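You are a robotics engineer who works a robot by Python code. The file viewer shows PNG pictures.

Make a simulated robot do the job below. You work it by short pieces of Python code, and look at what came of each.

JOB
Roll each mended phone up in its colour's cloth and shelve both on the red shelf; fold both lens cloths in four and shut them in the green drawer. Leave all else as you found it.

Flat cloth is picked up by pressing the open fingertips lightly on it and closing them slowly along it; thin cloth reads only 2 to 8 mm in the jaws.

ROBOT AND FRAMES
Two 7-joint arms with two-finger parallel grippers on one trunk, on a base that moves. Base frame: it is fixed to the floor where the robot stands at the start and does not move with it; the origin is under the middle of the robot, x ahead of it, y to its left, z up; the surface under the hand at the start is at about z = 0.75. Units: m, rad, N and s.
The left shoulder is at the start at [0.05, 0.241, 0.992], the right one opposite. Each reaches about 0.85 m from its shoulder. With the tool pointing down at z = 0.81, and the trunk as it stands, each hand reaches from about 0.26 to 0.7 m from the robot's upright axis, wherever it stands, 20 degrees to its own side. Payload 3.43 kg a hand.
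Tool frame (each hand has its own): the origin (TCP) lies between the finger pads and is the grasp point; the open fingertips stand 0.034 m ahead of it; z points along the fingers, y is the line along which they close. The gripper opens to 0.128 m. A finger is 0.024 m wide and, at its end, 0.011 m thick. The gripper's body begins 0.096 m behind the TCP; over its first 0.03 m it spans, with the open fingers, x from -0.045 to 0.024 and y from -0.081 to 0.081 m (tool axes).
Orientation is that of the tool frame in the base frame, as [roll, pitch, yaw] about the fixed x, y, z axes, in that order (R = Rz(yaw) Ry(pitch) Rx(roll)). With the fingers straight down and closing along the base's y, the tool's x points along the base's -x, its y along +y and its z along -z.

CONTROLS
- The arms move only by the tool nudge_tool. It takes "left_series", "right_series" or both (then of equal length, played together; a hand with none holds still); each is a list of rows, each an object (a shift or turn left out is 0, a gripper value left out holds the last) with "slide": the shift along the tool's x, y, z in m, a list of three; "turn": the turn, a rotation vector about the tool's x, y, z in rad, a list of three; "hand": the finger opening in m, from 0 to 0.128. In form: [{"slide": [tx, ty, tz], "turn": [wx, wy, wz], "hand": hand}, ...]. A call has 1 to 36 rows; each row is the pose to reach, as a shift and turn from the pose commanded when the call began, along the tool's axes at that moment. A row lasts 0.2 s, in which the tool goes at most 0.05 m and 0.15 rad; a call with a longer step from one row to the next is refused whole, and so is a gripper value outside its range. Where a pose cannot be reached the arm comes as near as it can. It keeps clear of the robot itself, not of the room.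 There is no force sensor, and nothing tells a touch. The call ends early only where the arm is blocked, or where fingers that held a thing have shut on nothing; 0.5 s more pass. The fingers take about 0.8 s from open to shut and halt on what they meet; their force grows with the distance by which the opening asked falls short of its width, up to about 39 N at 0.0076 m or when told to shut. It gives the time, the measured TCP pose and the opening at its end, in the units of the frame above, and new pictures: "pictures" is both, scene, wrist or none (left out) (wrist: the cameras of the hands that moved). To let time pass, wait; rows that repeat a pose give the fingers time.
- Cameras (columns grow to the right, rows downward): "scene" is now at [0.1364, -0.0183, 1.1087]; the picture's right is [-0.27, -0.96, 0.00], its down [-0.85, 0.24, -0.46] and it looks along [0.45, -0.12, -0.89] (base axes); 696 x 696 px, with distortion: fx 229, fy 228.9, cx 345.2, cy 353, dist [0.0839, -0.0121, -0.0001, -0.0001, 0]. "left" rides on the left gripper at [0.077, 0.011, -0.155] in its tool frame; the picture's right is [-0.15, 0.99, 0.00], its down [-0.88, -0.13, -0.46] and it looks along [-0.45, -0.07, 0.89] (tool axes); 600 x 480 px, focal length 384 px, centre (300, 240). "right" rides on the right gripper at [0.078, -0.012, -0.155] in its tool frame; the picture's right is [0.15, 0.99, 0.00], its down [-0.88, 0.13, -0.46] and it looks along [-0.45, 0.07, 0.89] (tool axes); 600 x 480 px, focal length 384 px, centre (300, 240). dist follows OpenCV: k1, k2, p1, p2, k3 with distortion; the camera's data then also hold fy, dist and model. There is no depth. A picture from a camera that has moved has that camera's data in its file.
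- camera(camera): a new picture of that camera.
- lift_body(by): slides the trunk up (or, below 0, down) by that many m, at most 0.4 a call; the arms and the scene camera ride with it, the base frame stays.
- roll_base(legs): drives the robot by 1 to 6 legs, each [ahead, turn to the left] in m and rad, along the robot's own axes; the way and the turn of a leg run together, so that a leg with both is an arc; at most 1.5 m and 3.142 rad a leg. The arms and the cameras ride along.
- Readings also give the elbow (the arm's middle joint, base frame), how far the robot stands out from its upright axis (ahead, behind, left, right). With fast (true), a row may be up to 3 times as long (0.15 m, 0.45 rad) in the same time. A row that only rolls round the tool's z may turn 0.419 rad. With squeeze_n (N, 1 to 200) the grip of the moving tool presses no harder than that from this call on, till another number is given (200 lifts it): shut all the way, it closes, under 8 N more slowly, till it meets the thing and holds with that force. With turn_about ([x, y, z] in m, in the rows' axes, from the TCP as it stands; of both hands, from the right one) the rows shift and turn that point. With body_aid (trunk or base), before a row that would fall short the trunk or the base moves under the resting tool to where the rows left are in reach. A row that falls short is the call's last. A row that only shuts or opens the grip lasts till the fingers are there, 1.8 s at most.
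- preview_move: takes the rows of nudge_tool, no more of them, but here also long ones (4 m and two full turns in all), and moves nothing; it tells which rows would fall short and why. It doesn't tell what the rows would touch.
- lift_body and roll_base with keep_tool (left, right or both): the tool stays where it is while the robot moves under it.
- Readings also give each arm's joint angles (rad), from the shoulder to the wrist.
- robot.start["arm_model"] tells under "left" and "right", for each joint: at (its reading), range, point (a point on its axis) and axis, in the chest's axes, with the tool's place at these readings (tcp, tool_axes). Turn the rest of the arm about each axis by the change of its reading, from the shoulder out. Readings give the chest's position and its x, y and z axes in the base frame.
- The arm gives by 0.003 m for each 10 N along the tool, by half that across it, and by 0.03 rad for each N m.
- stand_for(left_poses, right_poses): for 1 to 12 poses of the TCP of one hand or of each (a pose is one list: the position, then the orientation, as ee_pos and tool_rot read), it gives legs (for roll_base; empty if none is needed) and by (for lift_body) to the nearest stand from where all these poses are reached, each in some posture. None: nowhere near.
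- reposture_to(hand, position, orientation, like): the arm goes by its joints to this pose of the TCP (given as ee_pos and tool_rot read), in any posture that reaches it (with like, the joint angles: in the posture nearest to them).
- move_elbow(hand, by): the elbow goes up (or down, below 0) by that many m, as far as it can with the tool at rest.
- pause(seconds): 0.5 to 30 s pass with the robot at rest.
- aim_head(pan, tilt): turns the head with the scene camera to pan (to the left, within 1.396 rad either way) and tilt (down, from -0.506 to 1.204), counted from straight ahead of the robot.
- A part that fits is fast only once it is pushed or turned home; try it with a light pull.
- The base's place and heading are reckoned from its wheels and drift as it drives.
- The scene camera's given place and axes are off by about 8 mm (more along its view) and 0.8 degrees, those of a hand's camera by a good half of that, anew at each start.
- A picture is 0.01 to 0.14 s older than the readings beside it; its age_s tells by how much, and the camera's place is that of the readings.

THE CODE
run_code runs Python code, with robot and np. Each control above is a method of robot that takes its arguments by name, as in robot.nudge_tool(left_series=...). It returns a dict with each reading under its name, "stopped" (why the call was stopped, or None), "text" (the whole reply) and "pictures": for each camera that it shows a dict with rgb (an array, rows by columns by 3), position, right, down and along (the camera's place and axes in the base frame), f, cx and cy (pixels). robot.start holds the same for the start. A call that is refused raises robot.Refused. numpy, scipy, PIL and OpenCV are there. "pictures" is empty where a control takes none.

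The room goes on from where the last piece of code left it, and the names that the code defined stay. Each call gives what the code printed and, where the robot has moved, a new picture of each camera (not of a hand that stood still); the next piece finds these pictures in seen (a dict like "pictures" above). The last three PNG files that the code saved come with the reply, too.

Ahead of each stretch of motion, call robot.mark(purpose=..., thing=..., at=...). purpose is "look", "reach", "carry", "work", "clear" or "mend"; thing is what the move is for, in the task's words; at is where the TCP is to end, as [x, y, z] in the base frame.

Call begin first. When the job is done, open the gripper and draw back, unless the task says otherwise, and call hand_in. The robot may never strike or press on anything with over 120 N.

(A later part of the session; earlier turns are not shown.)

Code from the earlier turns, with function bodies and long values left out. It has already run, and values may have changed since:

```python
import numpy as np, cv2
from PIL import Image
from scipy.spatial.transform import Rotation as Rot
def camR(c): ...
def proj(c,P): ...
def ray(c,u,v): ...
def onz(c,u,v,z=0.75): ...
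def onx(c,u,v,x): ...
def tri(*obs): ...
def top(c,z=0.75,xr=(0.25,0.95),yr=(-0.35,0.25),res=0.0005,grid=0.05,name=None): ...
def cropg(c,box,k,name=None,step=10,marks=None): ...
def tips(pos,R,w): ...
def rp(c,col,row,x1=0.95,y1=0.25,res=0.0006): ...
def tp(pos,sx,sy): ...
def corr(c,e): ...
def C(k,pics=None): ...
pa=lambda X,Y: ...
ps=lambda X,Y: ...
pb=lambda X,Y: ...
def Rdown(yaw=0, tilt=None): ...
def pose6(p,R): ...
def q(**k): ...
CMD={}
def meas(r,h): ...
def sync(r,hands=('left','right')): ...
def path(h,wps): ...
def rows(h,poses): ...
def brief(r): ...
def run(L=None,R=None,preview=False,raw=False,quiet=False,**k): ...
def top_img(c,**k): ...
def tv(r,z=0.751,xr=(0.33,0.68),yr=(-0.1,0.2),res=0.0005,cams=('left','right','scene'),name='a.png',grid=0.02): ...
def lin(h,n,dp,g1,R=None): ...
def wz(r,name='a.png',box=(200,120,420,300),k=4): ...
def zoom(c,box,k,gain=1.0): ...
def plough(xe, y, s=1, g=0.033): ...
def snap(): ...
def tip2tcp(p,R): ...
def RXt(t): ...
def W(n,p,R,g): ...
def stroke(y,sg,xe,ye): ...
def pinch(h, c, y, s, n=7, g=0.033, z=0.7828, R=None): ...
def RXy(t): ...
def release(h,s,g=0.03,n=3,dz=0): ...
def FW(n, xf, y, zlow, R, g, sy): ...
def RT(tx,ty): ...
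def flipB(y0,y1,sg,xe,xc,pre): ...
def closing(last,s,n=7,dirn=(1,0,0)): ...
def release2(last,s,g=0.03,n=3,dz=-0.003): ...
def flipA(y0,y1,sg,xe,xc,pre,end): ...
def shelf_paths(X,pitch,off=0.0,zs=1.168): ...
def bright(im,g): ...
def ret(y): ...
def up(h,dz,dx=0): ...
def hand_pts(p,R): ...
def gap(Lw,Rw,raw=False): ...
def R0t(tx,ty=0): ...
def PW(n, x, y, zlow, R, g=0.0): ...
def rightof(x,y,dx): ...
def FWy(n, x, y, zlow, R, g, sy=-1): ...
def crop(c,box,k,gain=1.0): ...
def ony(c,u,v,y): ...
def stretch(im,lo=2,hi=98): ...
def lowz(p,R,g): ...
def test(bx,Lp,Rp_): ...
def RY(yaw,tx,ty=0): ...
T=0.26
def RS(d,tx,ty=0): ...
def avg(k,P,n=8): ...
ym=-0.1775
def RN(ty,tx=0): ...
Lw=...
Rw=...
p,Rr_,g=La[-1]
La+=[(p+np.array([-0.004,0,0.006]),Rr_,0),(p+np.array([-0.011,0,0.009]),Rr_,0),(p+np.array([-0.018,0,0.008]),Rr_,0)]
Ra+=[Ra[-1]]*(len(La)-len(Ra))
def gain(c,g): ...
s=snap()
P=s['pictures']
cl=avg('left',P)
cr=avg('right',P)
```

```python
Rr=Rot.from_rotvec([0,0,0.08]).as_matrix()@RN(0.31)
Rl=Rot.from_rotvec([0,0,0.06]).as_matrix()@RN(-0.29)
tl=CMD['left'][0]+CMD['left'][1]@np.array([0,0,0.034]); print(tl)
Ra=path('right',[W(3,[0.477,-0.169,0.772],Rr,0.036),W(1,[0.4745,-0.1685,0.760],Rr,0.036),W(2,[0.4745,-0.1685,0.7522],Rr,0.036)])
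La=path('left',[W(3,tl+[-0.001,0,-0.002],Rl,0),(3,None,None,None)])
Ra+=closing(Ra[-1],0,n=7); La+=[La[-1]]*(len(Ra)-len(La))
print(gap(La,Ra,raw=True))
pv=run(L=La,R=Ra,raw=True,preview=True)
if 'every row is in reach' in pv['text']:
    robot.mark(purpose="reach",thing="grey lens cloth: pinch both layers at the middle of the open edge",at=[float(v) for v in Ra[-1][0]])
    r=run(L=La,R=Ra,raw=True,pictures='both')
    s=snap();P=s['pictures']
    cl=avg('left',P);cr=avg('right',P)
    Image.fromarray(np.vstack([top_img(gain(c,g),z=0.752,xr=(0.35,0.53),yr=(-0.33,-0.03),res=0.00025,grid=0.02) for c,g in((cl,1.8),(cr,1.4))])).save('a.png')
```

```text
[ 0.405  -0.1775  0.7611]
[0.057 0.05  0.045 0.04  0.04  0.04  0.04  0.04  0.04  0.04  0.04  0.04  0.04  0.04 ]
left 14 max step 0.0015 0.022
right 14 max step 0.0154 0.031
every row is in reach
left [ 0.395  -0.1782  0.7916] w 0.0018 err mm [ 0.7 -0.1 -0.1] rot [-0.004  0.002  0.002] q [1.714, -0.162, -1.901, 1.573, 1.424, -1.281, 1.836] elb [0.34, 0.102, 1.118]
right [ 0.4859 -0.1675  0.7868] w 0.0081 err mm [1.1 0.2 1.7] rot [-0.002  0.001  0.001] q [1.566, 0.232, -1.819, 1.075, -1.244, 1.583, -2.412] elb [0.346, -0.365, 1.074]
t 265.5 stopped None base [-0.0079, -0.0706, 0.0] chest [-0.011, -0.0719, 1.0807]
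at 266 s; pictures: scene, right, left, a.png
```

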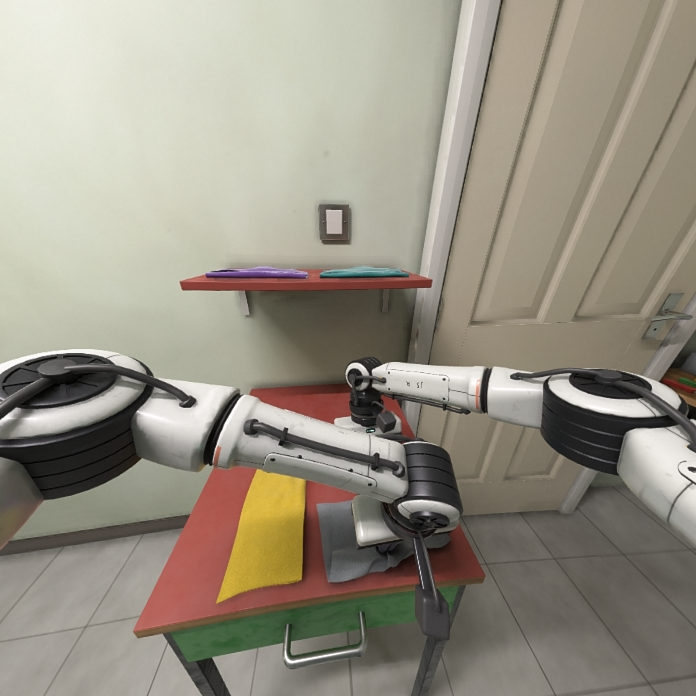

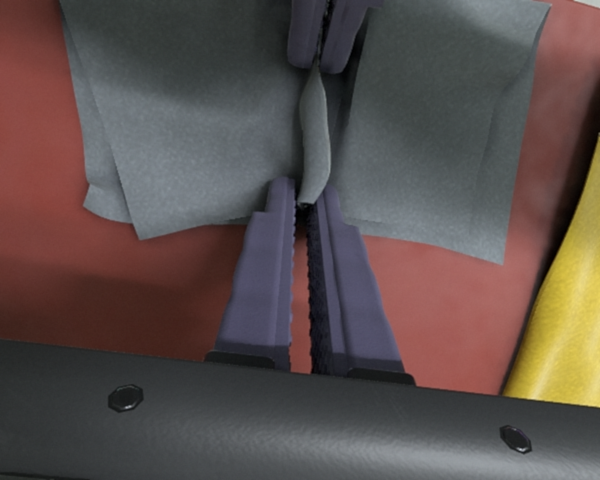

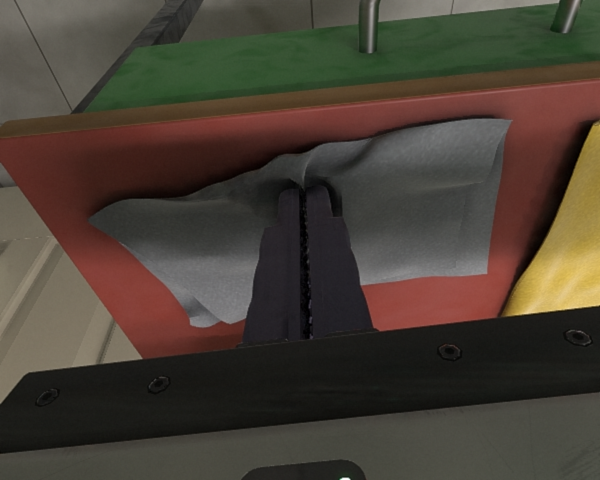

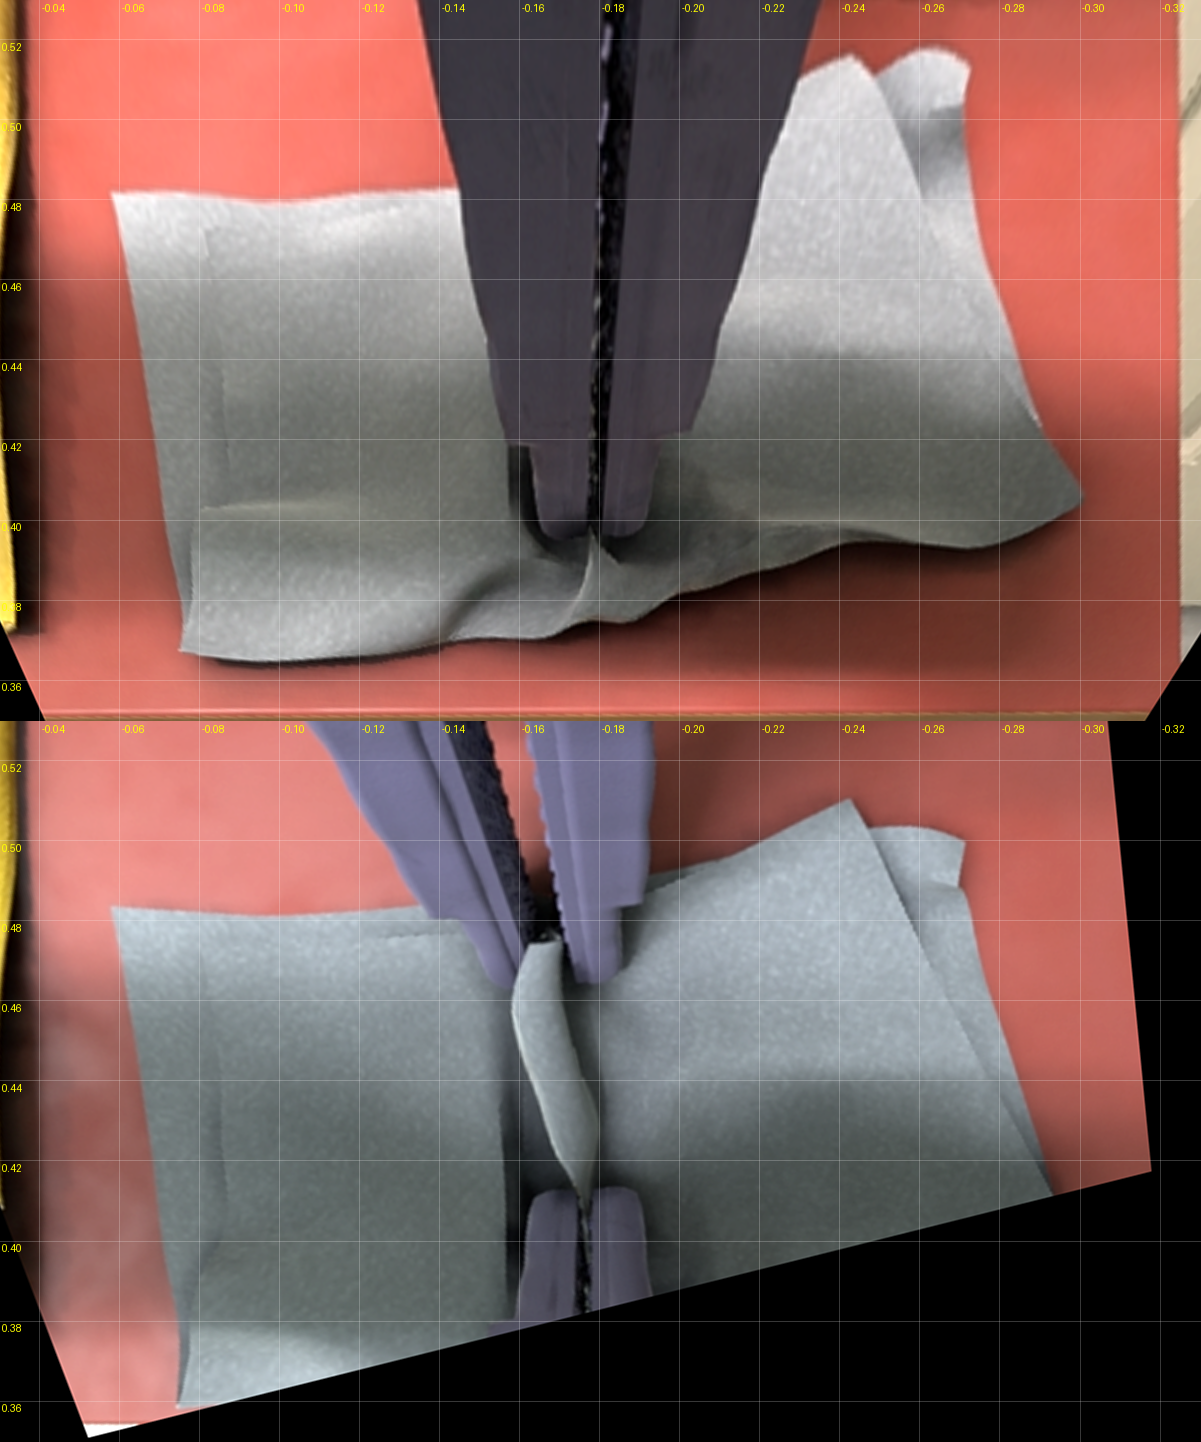

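```python
def pair(c,z,yaw,lean=0.0,d=0.072,tl=0.29,tr=0.31,dz=0.0,sl=0.0):
    """left tip and right tip poses; yaw 0: right hand is the far one; lean>0: wrists toward the pair's +y"""
    Z=Rot.from_rotvec([0,0,yaw]).as_matrix(); c=np.array([c[0],c[1],z])
    return (c+Z@np.array([-d/2,sl,dz]),Z@R0t(-lean,-tl)),(c+Z@np.array([d/2,0,0]),Z@R0t(-lean,tr))
a,b=pair((0.441,-0.173),0.802,0.08,dz=0.002)
robot.mark(purpose="work",thing="grey lens cloth: lift the middle for the second fold",at=[float(v) for v in tip2tcp(*b)])
r=run(L=[W(5,a[0],a[1],0)],R=[W(5,b[0],b[1],0)],pictures='both')
s=snap();P=s['pictures']
cl=avg('left',P);cr=avg('right',P)
Image.fromarray(np.vstack([top_img(gain(c,g),z=0.752,xr=(0.35,0.53),yr=(-0.33,-0.03),res=0.0003,grid=0.02) for c,g in((cl,1.8),(cr,1.4))])).save('a.png')
```

```text
left [ 0.3956 -0.1769  0.8367] w 0.0018 err mm [ 0.2 -0.2  0.1] rot [ 0.005  0.002 -0.002] q [1.782, -0.141, -1.817, 1.585, 1.494, -1.363, 1.815] elb [0.337, 0.107, 1.14]
right [ 0.4877 -0.1693  0.8348] w 0.0023 err mm [ 0.5 -0.   0.4] rot [-0.002  0.001  0.001] q [1.641, 0.25, -1.78, 1.098, -1.211, 1.662, -2.395] elb [0.345, -0.37, 1.098]
t 266.9 stopped None base [-0.0079, -0.0706, 0.0] chest [-0.0107, -0.0719, 1.0806]
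at 267 s; pictures: scene, right, left, a.png
```

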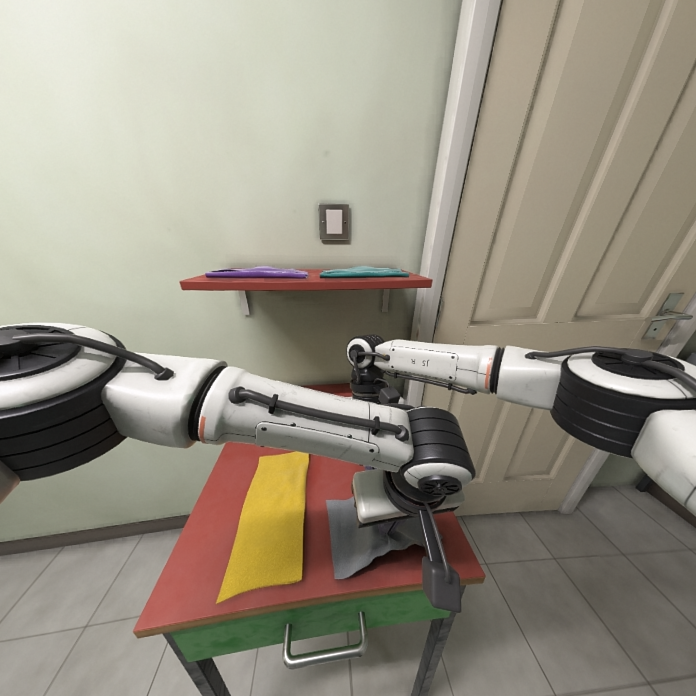

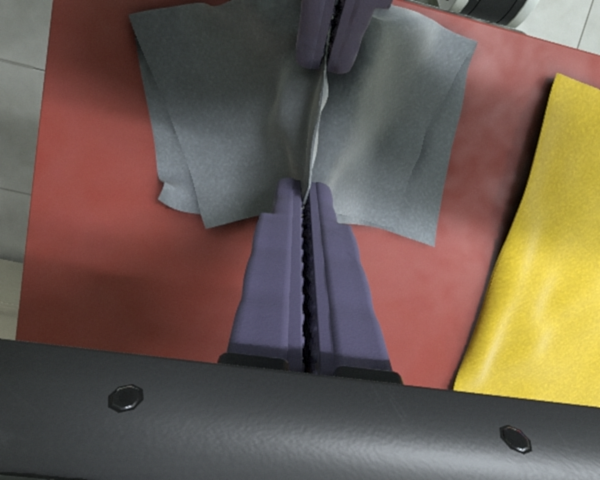

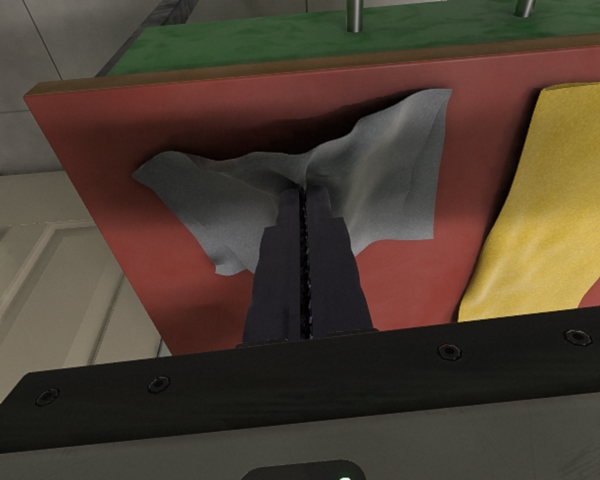

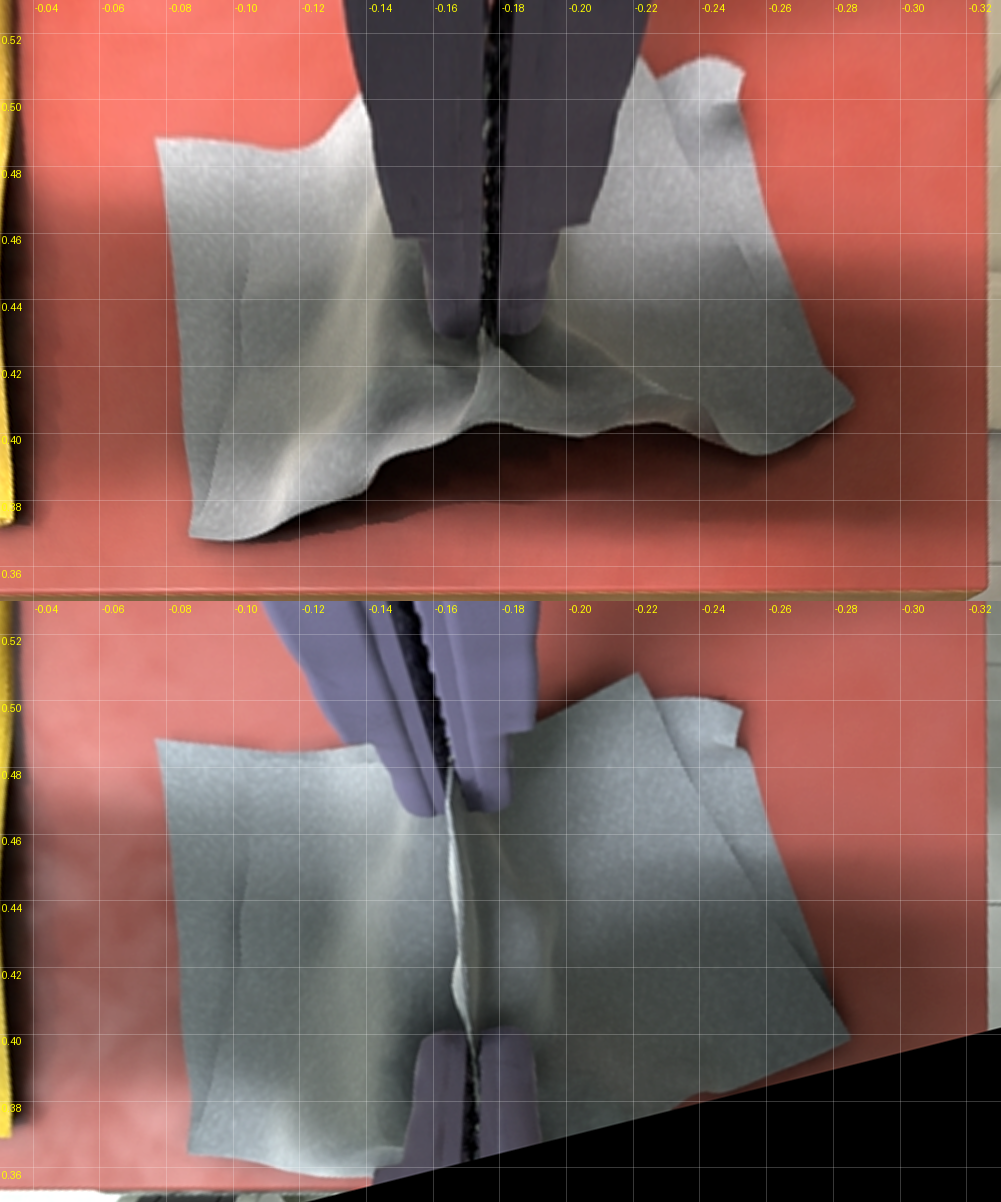

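```python
seq=[(4,(0.448,-0.173),0.855,0.04),(3,(0.46,-0.173),0.878,-0.25),(5,(0.49,-0.172),0.882,-0.95),(5,(0.512,-0.172),0.88,-np.pi/2)]
Lw=[];Rw=[]
for n,c,z,yw in seq:
    a,b=pair(c,z,yw,dz=0.002); Lw.append(W(n,*a,0)); Rw.append(W(n,*b,0))
print(gap(Lw,Rw))
pv=run(L=Lw,R=Rw,preview=True)
if 'every row is in reach' in pv['text']:
    robot.mark(purpose="work",thing="grey lens cloth: let the halves hang and turn the fold toward me",at=[float(v) for v in Rw[-1][1]])
    r=run(L=Lw,R=Rw,pictures='both')
    s=snap();P=s['pictures']
    Image.fromarray(np.hstack([zoom(P['scene'],(300,400,430,530),7,1.4),zoom(P['left'],(190,60,417,287),4,1.8)[:910].repeat(1,0)[:908].tolist() and np.pad(zoom(P['left'],(190,60,417,287),4,1.8),((0,2),(0,0),(0,0)))])).save('b.png')
```

```text
[0.041 0.041 0.041 0.041 0.041 0.041 0.041 0.04  0.04  0.041 0.041 0.041 0.04  0.04  0.04  0.041 0.041]
left 17 max step 0.0157 0.14
right 17 max step 0.0158 0.14
every row is in reach
left [ 0.5117 -0.1268  0.9139] w 0.0018 err mm [-0.3 -0.5 -0.7] rot [ 0.002 -0.002  0.001] q [1.674, 0.131, -1.534, 1.185, 1.787, -1.403, -0.52] elb [0.347, 0.191, 1.113]
right [ 0.5122 -0.2187  0.9116] w 0.0023 err mm [ 0.2 -0.3 -0.8] rot [ 0.002 -0.002 -0.004] q [1.869, 0.668, -1.843, 1.491, -1.105, 1.288, -0.822] elb [0.286, -0.489, 1.15]
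t 270.8 stopped None base [-0.0079, -0.0706, 0.0] chest [-0.0107, -0.072, 1.0806]
at 271 s; pictures: scene, right, left, b.png
```

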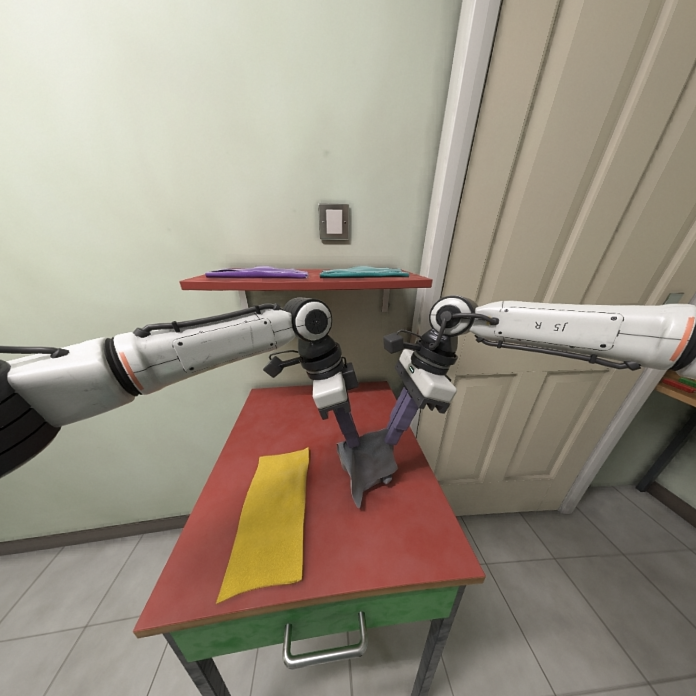

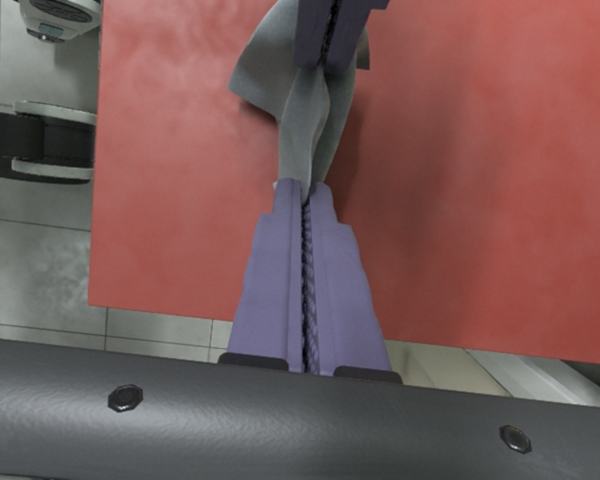

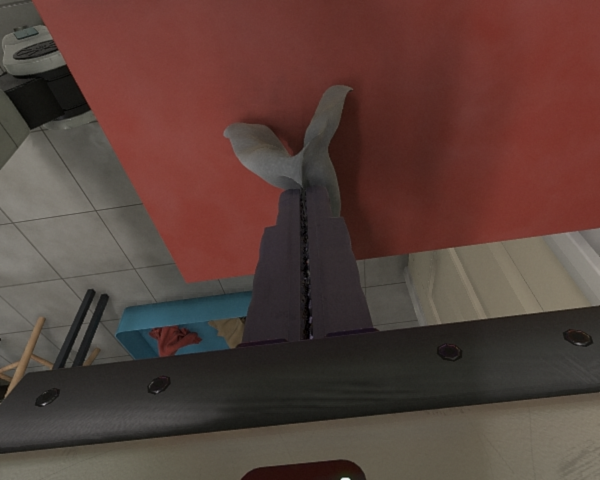

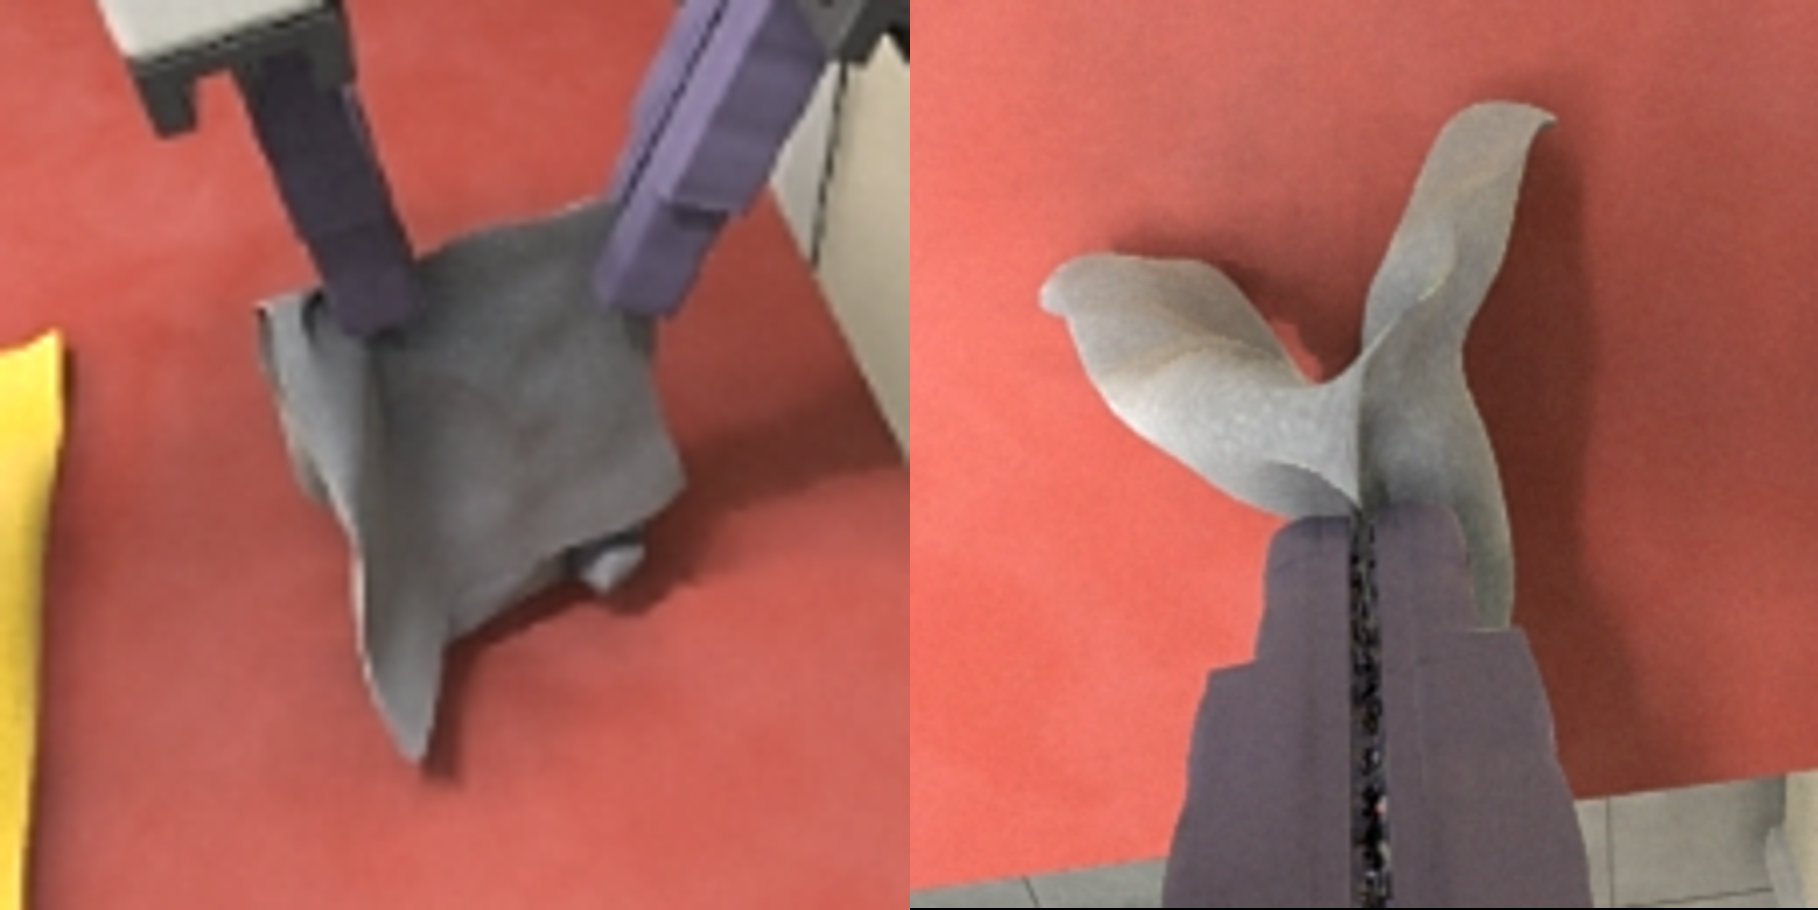

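```python
s=snap();P=s['pictures'];cl=avg('left',P);cr=avg('right',P);cs=avg('scene',P)
Image.fromarray(np.hstack([zoom(cs,(325,420,415,520),8,1.5),zoom(cl,(210,70,370,230),5,1.9),zoom(cr,(215,0,385,200),4,1.4)])).save('a.png')
print(tri((cs,359.7,508.5),(cl,224,133),(cr,230,88)))
print(tri((cl,352,90),(cr,369,68)))
print([onz(cl,352,90,z).round(3) for z in(0.755,0.77,0.785)],[onz(cr,369,68,z).round(3) for z in(0.755,0.77,0.785)])
```

```text
(array([ 0.4549, -0.1412,  0.7697]), [0.0014, 0.0006, 0.0017])
(array([ 0.5519, -0.1154,  0.7889]), [0.0004, 0.0004])
[array([ 0.557, -0.13 ,  0.755]), array([ 0.555, -0.124,  0.77 ]), array([ 0.553, -0.117,  0.785])] [array([ 0.558, -0.106,  0.755]), array([ 0.555, -0.11 ,  0.77 ]), array([ 0.552, -0.114,  0.785])]
at 272 s; pictures: none, as the robot has not moved
```

View /tmp/a.png

```text
The path /tmp/a.png does not exist. Please provide a valid path.
```

```python
Image.fromarray(np.hstack([zoom(cs,(325,420,415,520),8,1.5),zoom(cl,(210,70,370,230),5,1.9),zoom(cr,(215,0,385,200),4,1.4)])).save('b.png')
```

```text
at 272 s; pictures: none, as the robot has not moved
```

```python
Image.fromarray(zoom(cs,(325,420,415,520),9,1.5)).save('a.png')
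Image.fromarray(np.hstack([zoom(cl,(210,70,370,230),5,1.9),zoom(cr,(215,0,385,200),4,1.4)])).save('b.png')
```

```text
at 272 s; pictures: a.png, b.png
```

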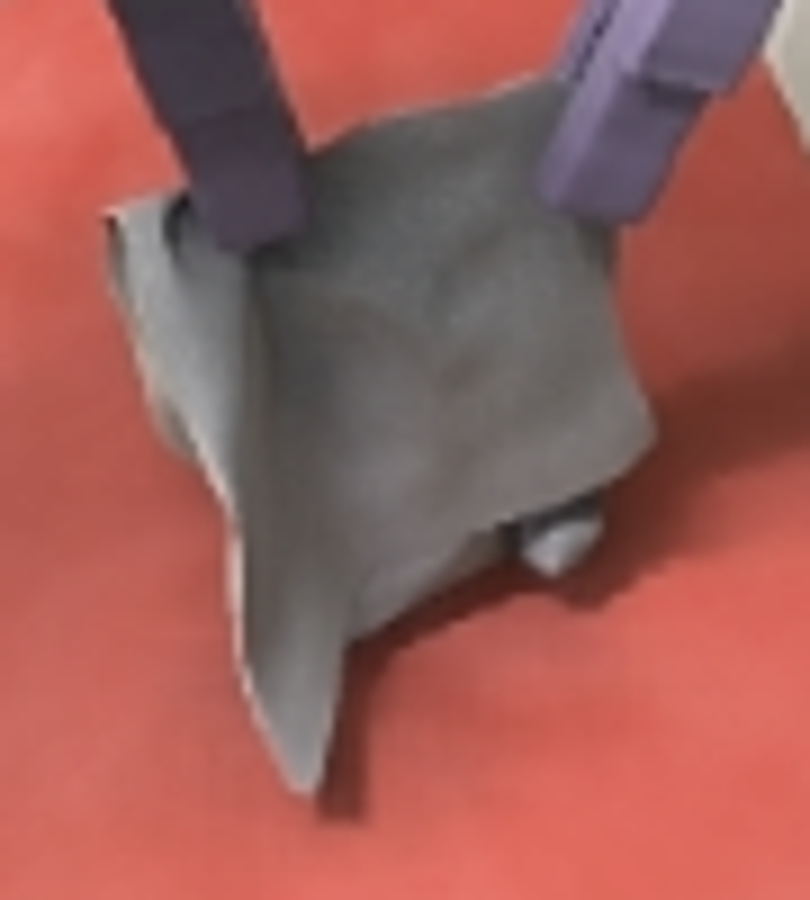

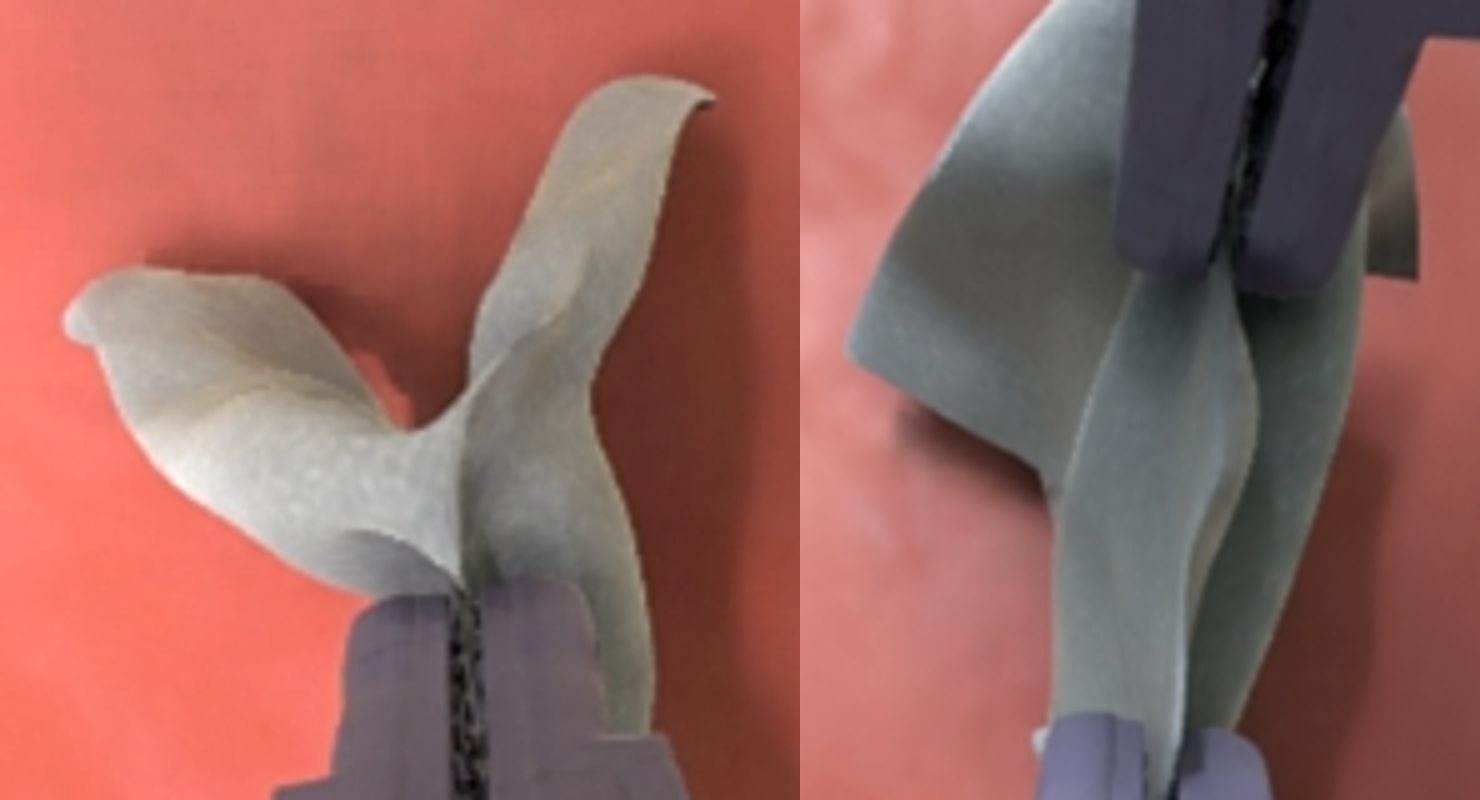

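```python
yc=-0.175
seq=[(4,(0.42,yc),0.884,-1.6,0.0),(3,(0.325,yc),0.875,-1.64,0.03),(3,(0.298,yc),0.825,-1.66,0.1),(3,(0.335,yc),0.803,-1.68,0.2),(3,(0.40,yc),0.783,-1.68,0.3),(3,(0.46,yc),0.77,-1.68,0.36),(3,(0.497,yc),0.7635,-1.68,0.38)]
Lw=[];Rw=[]
for n,c,z,yw,ln in seq:
    a,b=pair(c,z,yw,ln,d=0.074); Lw.append(W(n,*a,0)); Rw.append(W(n,*b,0))
print(gap(Lw,Rw))
print('low',[round(lowz(w[-1][1],w[-1][2],0.002),4) for w in(Lw,Rw)])
pv=run(L=Lw,R=Rw,preview=True)
if 'every row is in reach' in pv['text']:
    robot.mark(purpose="work",thing="grey lens cloth: lay the second fold flat",at=[float(v) for v in Rw[-1][1]])
    r=run(L=Lw,R=Rw,pictures='both')
    s=snap();P=s['pictures']
    tv(s,z=0.755,xr=(0.33,0.56),yr=(-0.28,-0.06),res=0.0004,name='a.png')
```

```text
[0.042 0.042 0.043 0.043 0.043 0.043 0.043 0.043 0.043 0.043 0.043 0.043 0.043 0.043 0.043 0.043 0.043 0.043 0.043 0.043 0.043 0.043]
low [np.float64(0.7566), np.float64(0.7564)]
left 22 max step 0.0359 0.034
right 22 max step 0.0373 0.034
left hand would fall short: row 22 (row 22: the arm is stretched; short by 0.009 m and 0.0 rad; no clear posture reaches the last pose from here; it does with the base 0.1 m ahead and 0.0 to the left; it does with the tool turned by [0.0, -0.244, 0.07] rad about the base axes; with body_aid the robot looks for a place from which the rows are in reach)
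at 272 s; pictures: scene
```

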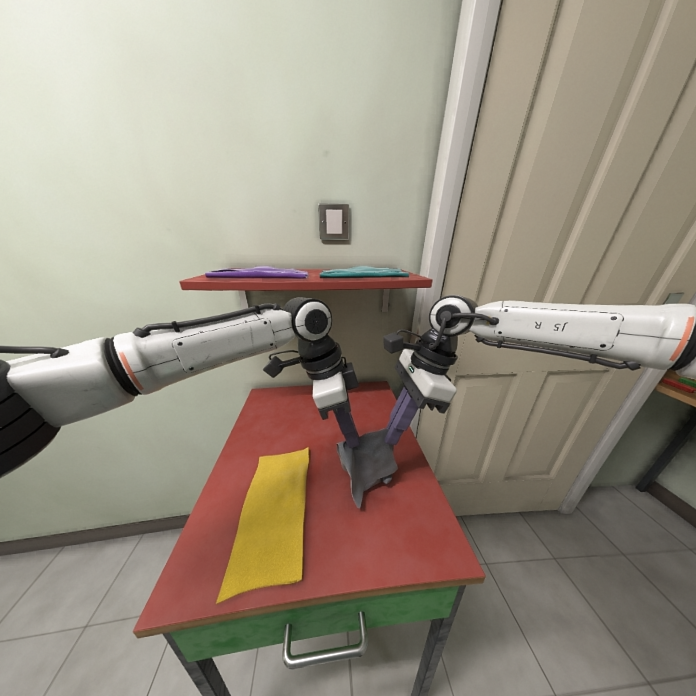

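```python
yc=-0.148
seq=[(4,(0.42,-0.16),0.884,-1.6,0.0),(3,(0.325,yc),0.875,-1.64,0.03),(3,(0.298,yc),0.825,-1.66,0.1),(3,(0.335,yc),0.803,-1.68,0.2),(3,(0.395,yc),0.783,-1.68,0.29),(3,(0.45,yc),0.77,-1.68,0.34),(3,(0.484,yc),0.763,-1.68,0.35)]
rel=[(2,(0.488,yc),0.768,-1.68,0.34,0.027),(2,(0.503,yc),0.772,-1.68,0.28,0.027),(3,(0.52,yc),0.81,-1.66,0.16,0.03)]
Lw=[];Rw=[];Lr=[];Rr_=[]
for n,c,z,yw,ln in seq:
    a,b=pair(c,z,yw,ln,d=0.074); Lw.append(W(n,*a,0)); Rw.append(W(n,*b,0))
for n,c,z,yw,ln,g in rel:
    a,b=pair(c,z,yw,ln,d=0.074); Lr.append(W(n,*a,g)); Rr_.append(W(n,*b,g))
print('low',[round(lowz(w[1],w[2],w[3]),4) for w in Lr+Rr_])
pv=run(L=Lw+Lr,R=Rw+Rr_,preview=True)
if 'every row is in reach' in pv['text']:
    robot.mark(purpose="work",thing="grey lens cloth: lay the second fold flat",at=[float(v) for v in Rw[-1][1]])
    r=run(L=Lw,R=Rw,pictures='both')
    s=snap();P=s['pictures']
    tv(s,z=0.755,xr=(0.33,0.56),yr=(-0.26,-0.04),res=0.0004,name='a.png')
```

```text
low [np.float64(0.7573), np.float64(0.7625), np.float64(0.8028), np.float64(0.757), np.float64(0.7623), np.float64(0.8026)]
left 29 max step 0.0362 0.041
right 29 max step 0.0376 0.041
every row is in reach
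left [ 0.4999 -0.1035  0.7933] w 0.0018 err mm [-0.3 -0.7 -0.3] rot [-0.004 -0.004 -0.002] q [1.436, -0.051, -1.576, 0.654, 1.923, -1.583, -0.944] elb [0.345, 0.134, 1.039]
right [ 0.4897 -0.1959  0.7939] w 0.0023 err mm [-0.2  0.4  0.5] rot [ 0.001 -0.005  0.003] q [1.597, 0.503, -1.88, 1.21, -0.967, 1.339, -0.841] elb [0.321, -0.445, 1.082]
t 276.4 stopped None base [-0.0079, -0.0706, 0.0] chest [-0.0109, -0.0719, 1.0804]
at 277 s; pictures: scene, right, left, a.png
```

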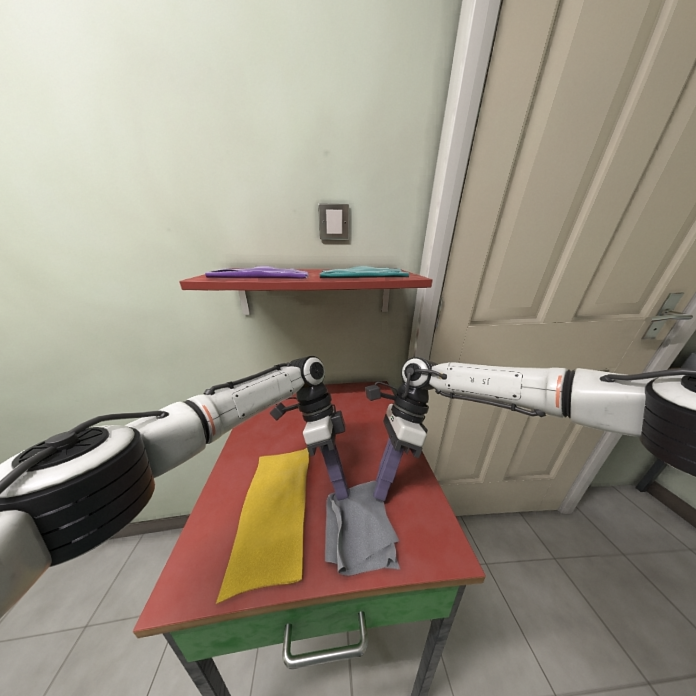

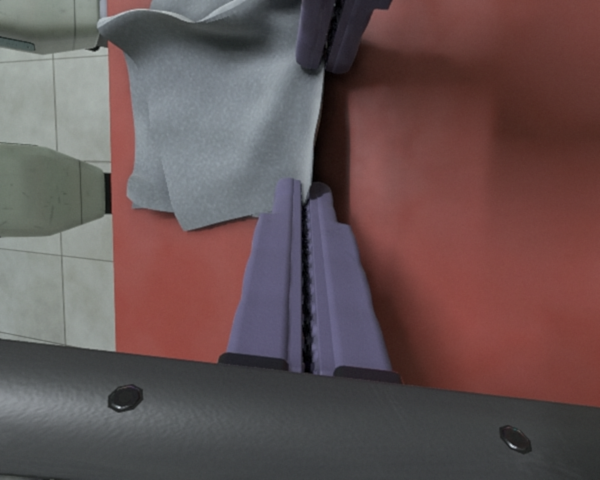

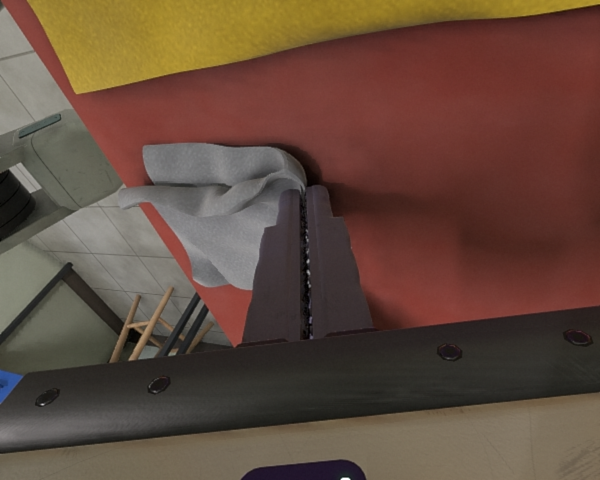

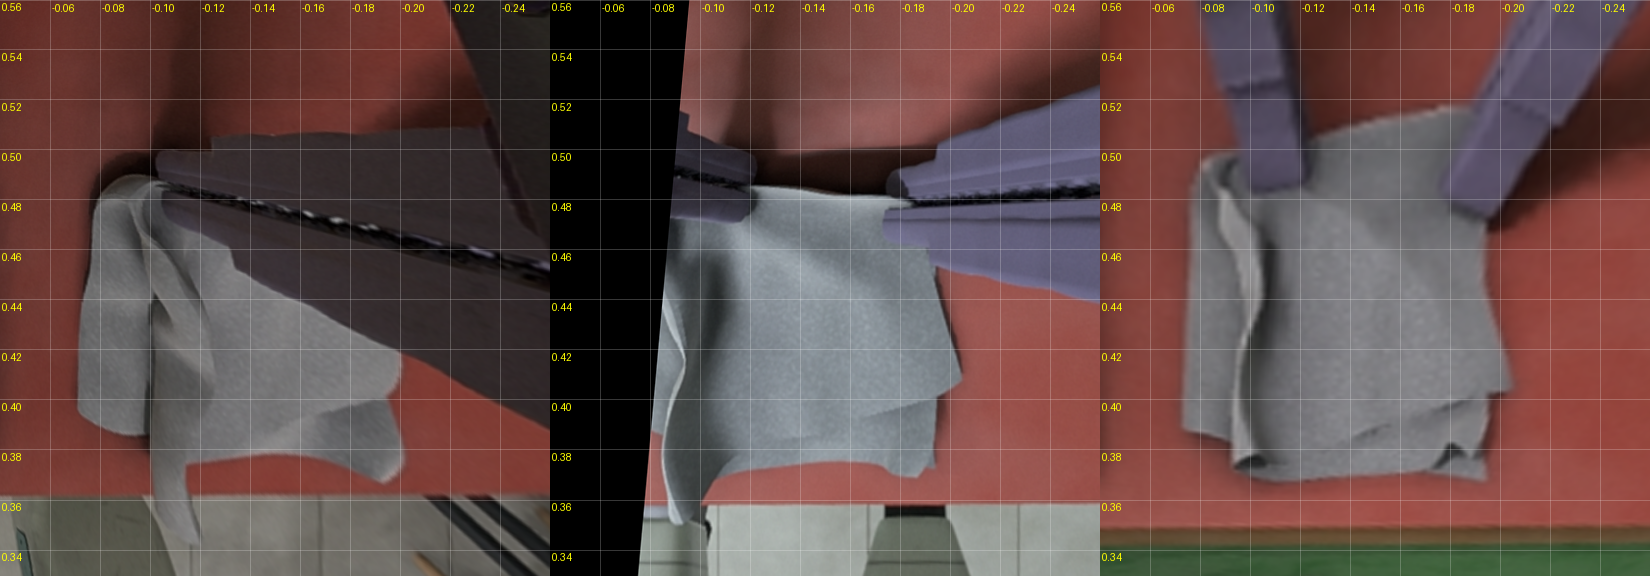

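```python
robot.mark(purpose="clear",thing="grey lens cloth: let go of the second fold",at=[float(v) for v in Rr_[-1][1]])
r=run(L=Lr,R=Rr_,pictures='both')
s=snap();P=s['pictures']
tv(s,z=0.755,xr=(0.33,0.56),yr=(-0.26,-0.04),res=0.0004,name='a.png')
cs=avg('scene',P);cl=avg('left',P)
Image.fromarray(np.hstack([zoom(cs,(310,470,420,590),7,1.4),zoom(cl,(110,120,320,330),4,1.8)])).save('b.png')
```

```text
left [ 0.5298 -0.1018  0.8422] w 0.0299 err mm [0.5 0.1 0. ] rot [-0.004  0.001  0.002] q [1.541, 0.049, -1.576, 0.853, 1.878, -1.473, -0.852] elb [0.349, 0.165, 1.073]
right [ 0.5211 -0.1955  0.8422] w 0.0304 err mm [0.2 0.1 0.2] rot [-0.005  0.003 -0.001] q [1.703, 0.524, -1.859, 1.278, -1.056, 1.292, -0.808] elb [0.317, -0.451, 1.114]
t 278.7 stopped None base [-0.0079, -0.0706, 0.0] chest [-0.0108, -0.072, 1.0824]
at 279 s; pictures: scene, right, left, a.png, b.png
```

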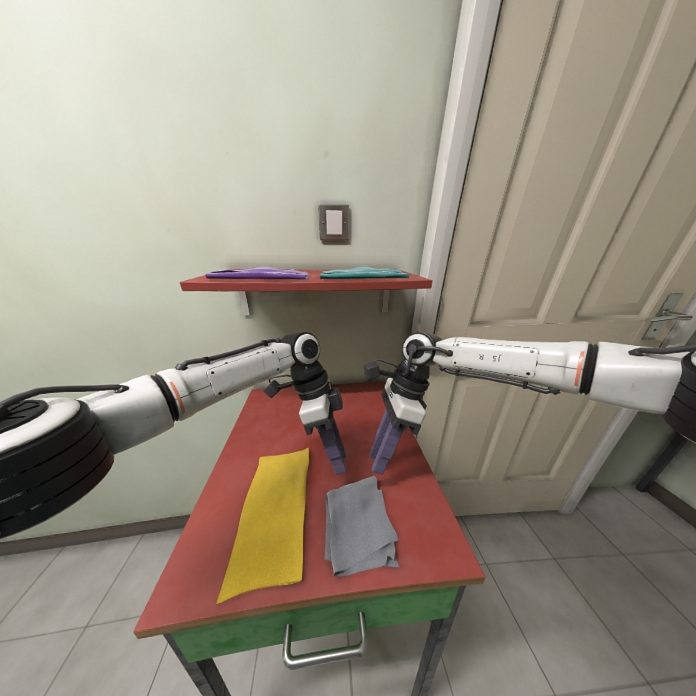

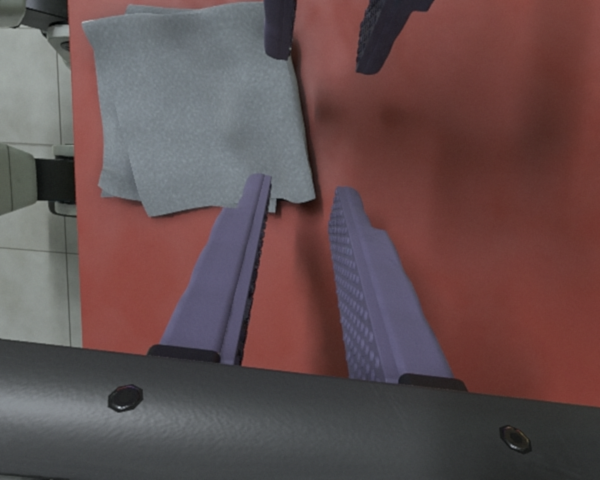

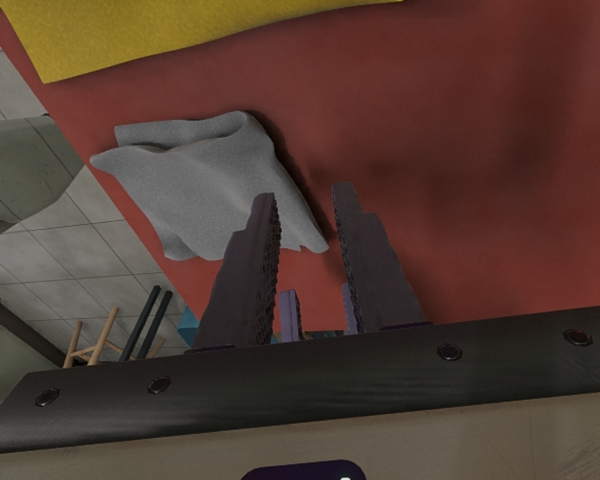

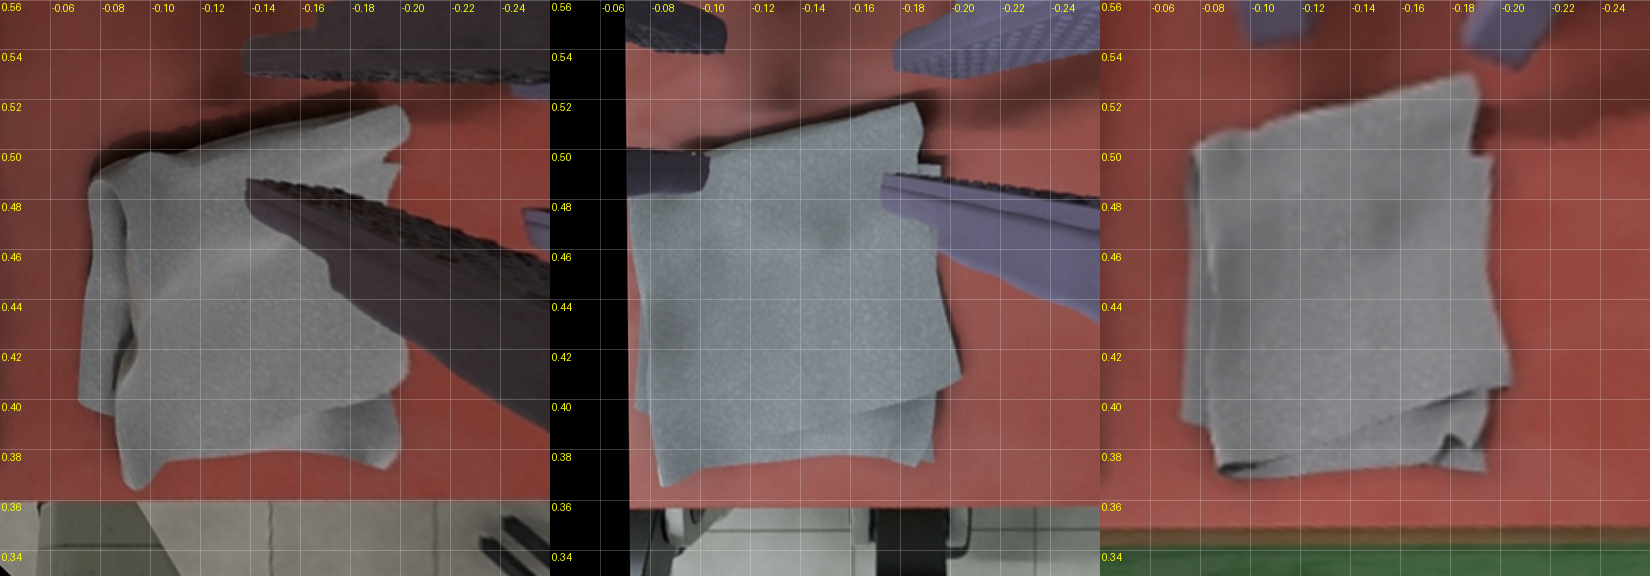

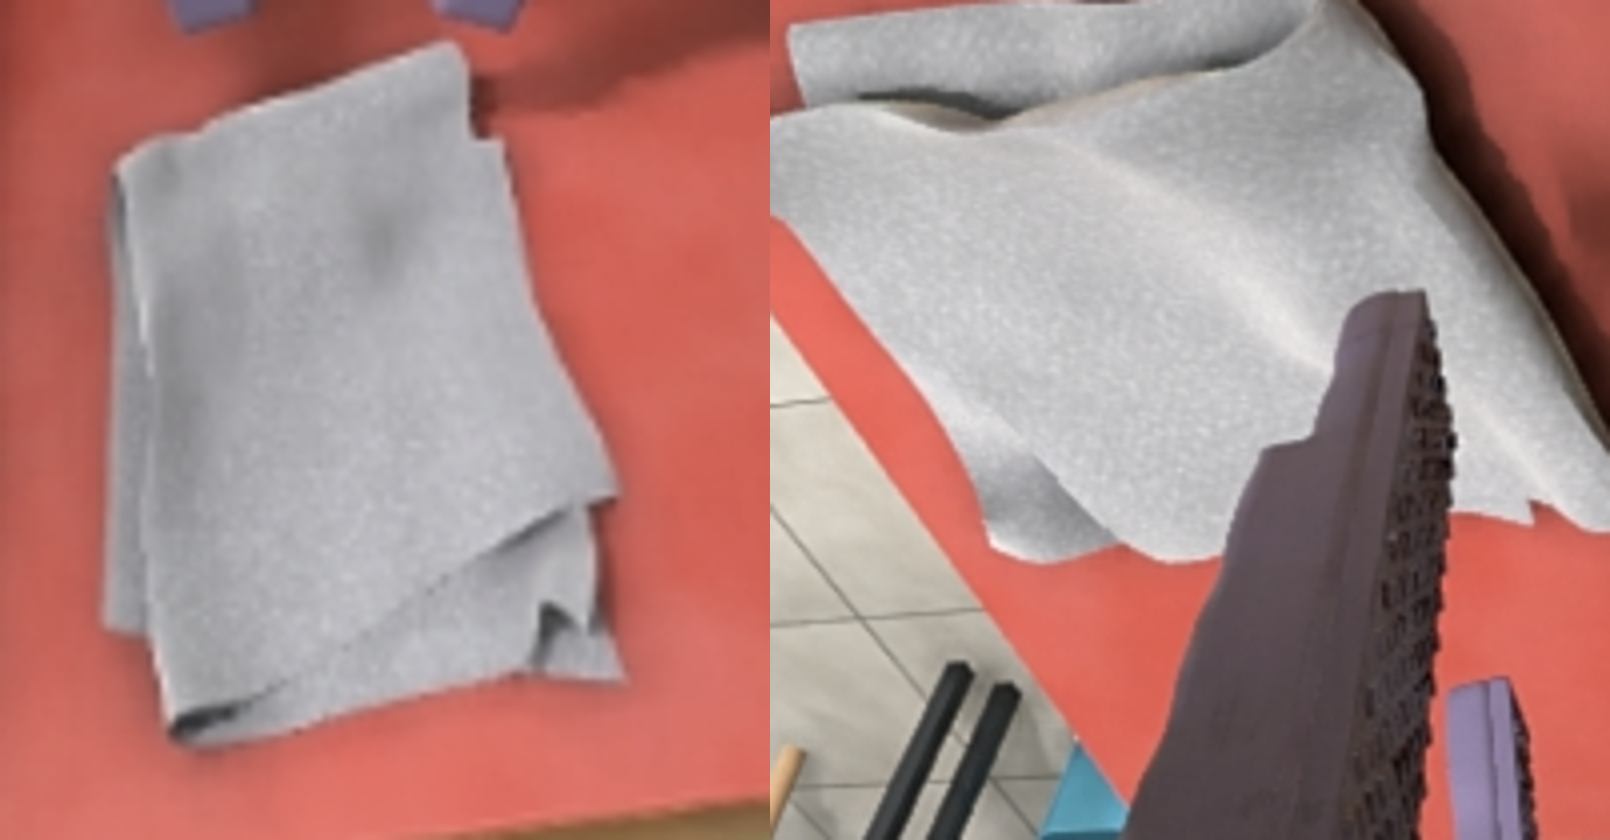

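```python
cr=avg('right',P);cl=avg('left',P);cs=avg('scene',P)
Image.fromarray(np.hstack([top_img(gain(c,g),z=0.754,xr=(0.36,0.53),yr=(-0.22,-0.14),res=0.0002,grid=0.01) for c,g in((cr,1.4),(cl,1.8),(cs,1.3))])).save('a.png')
```

```text
at 279 s; pictures: a.png
```

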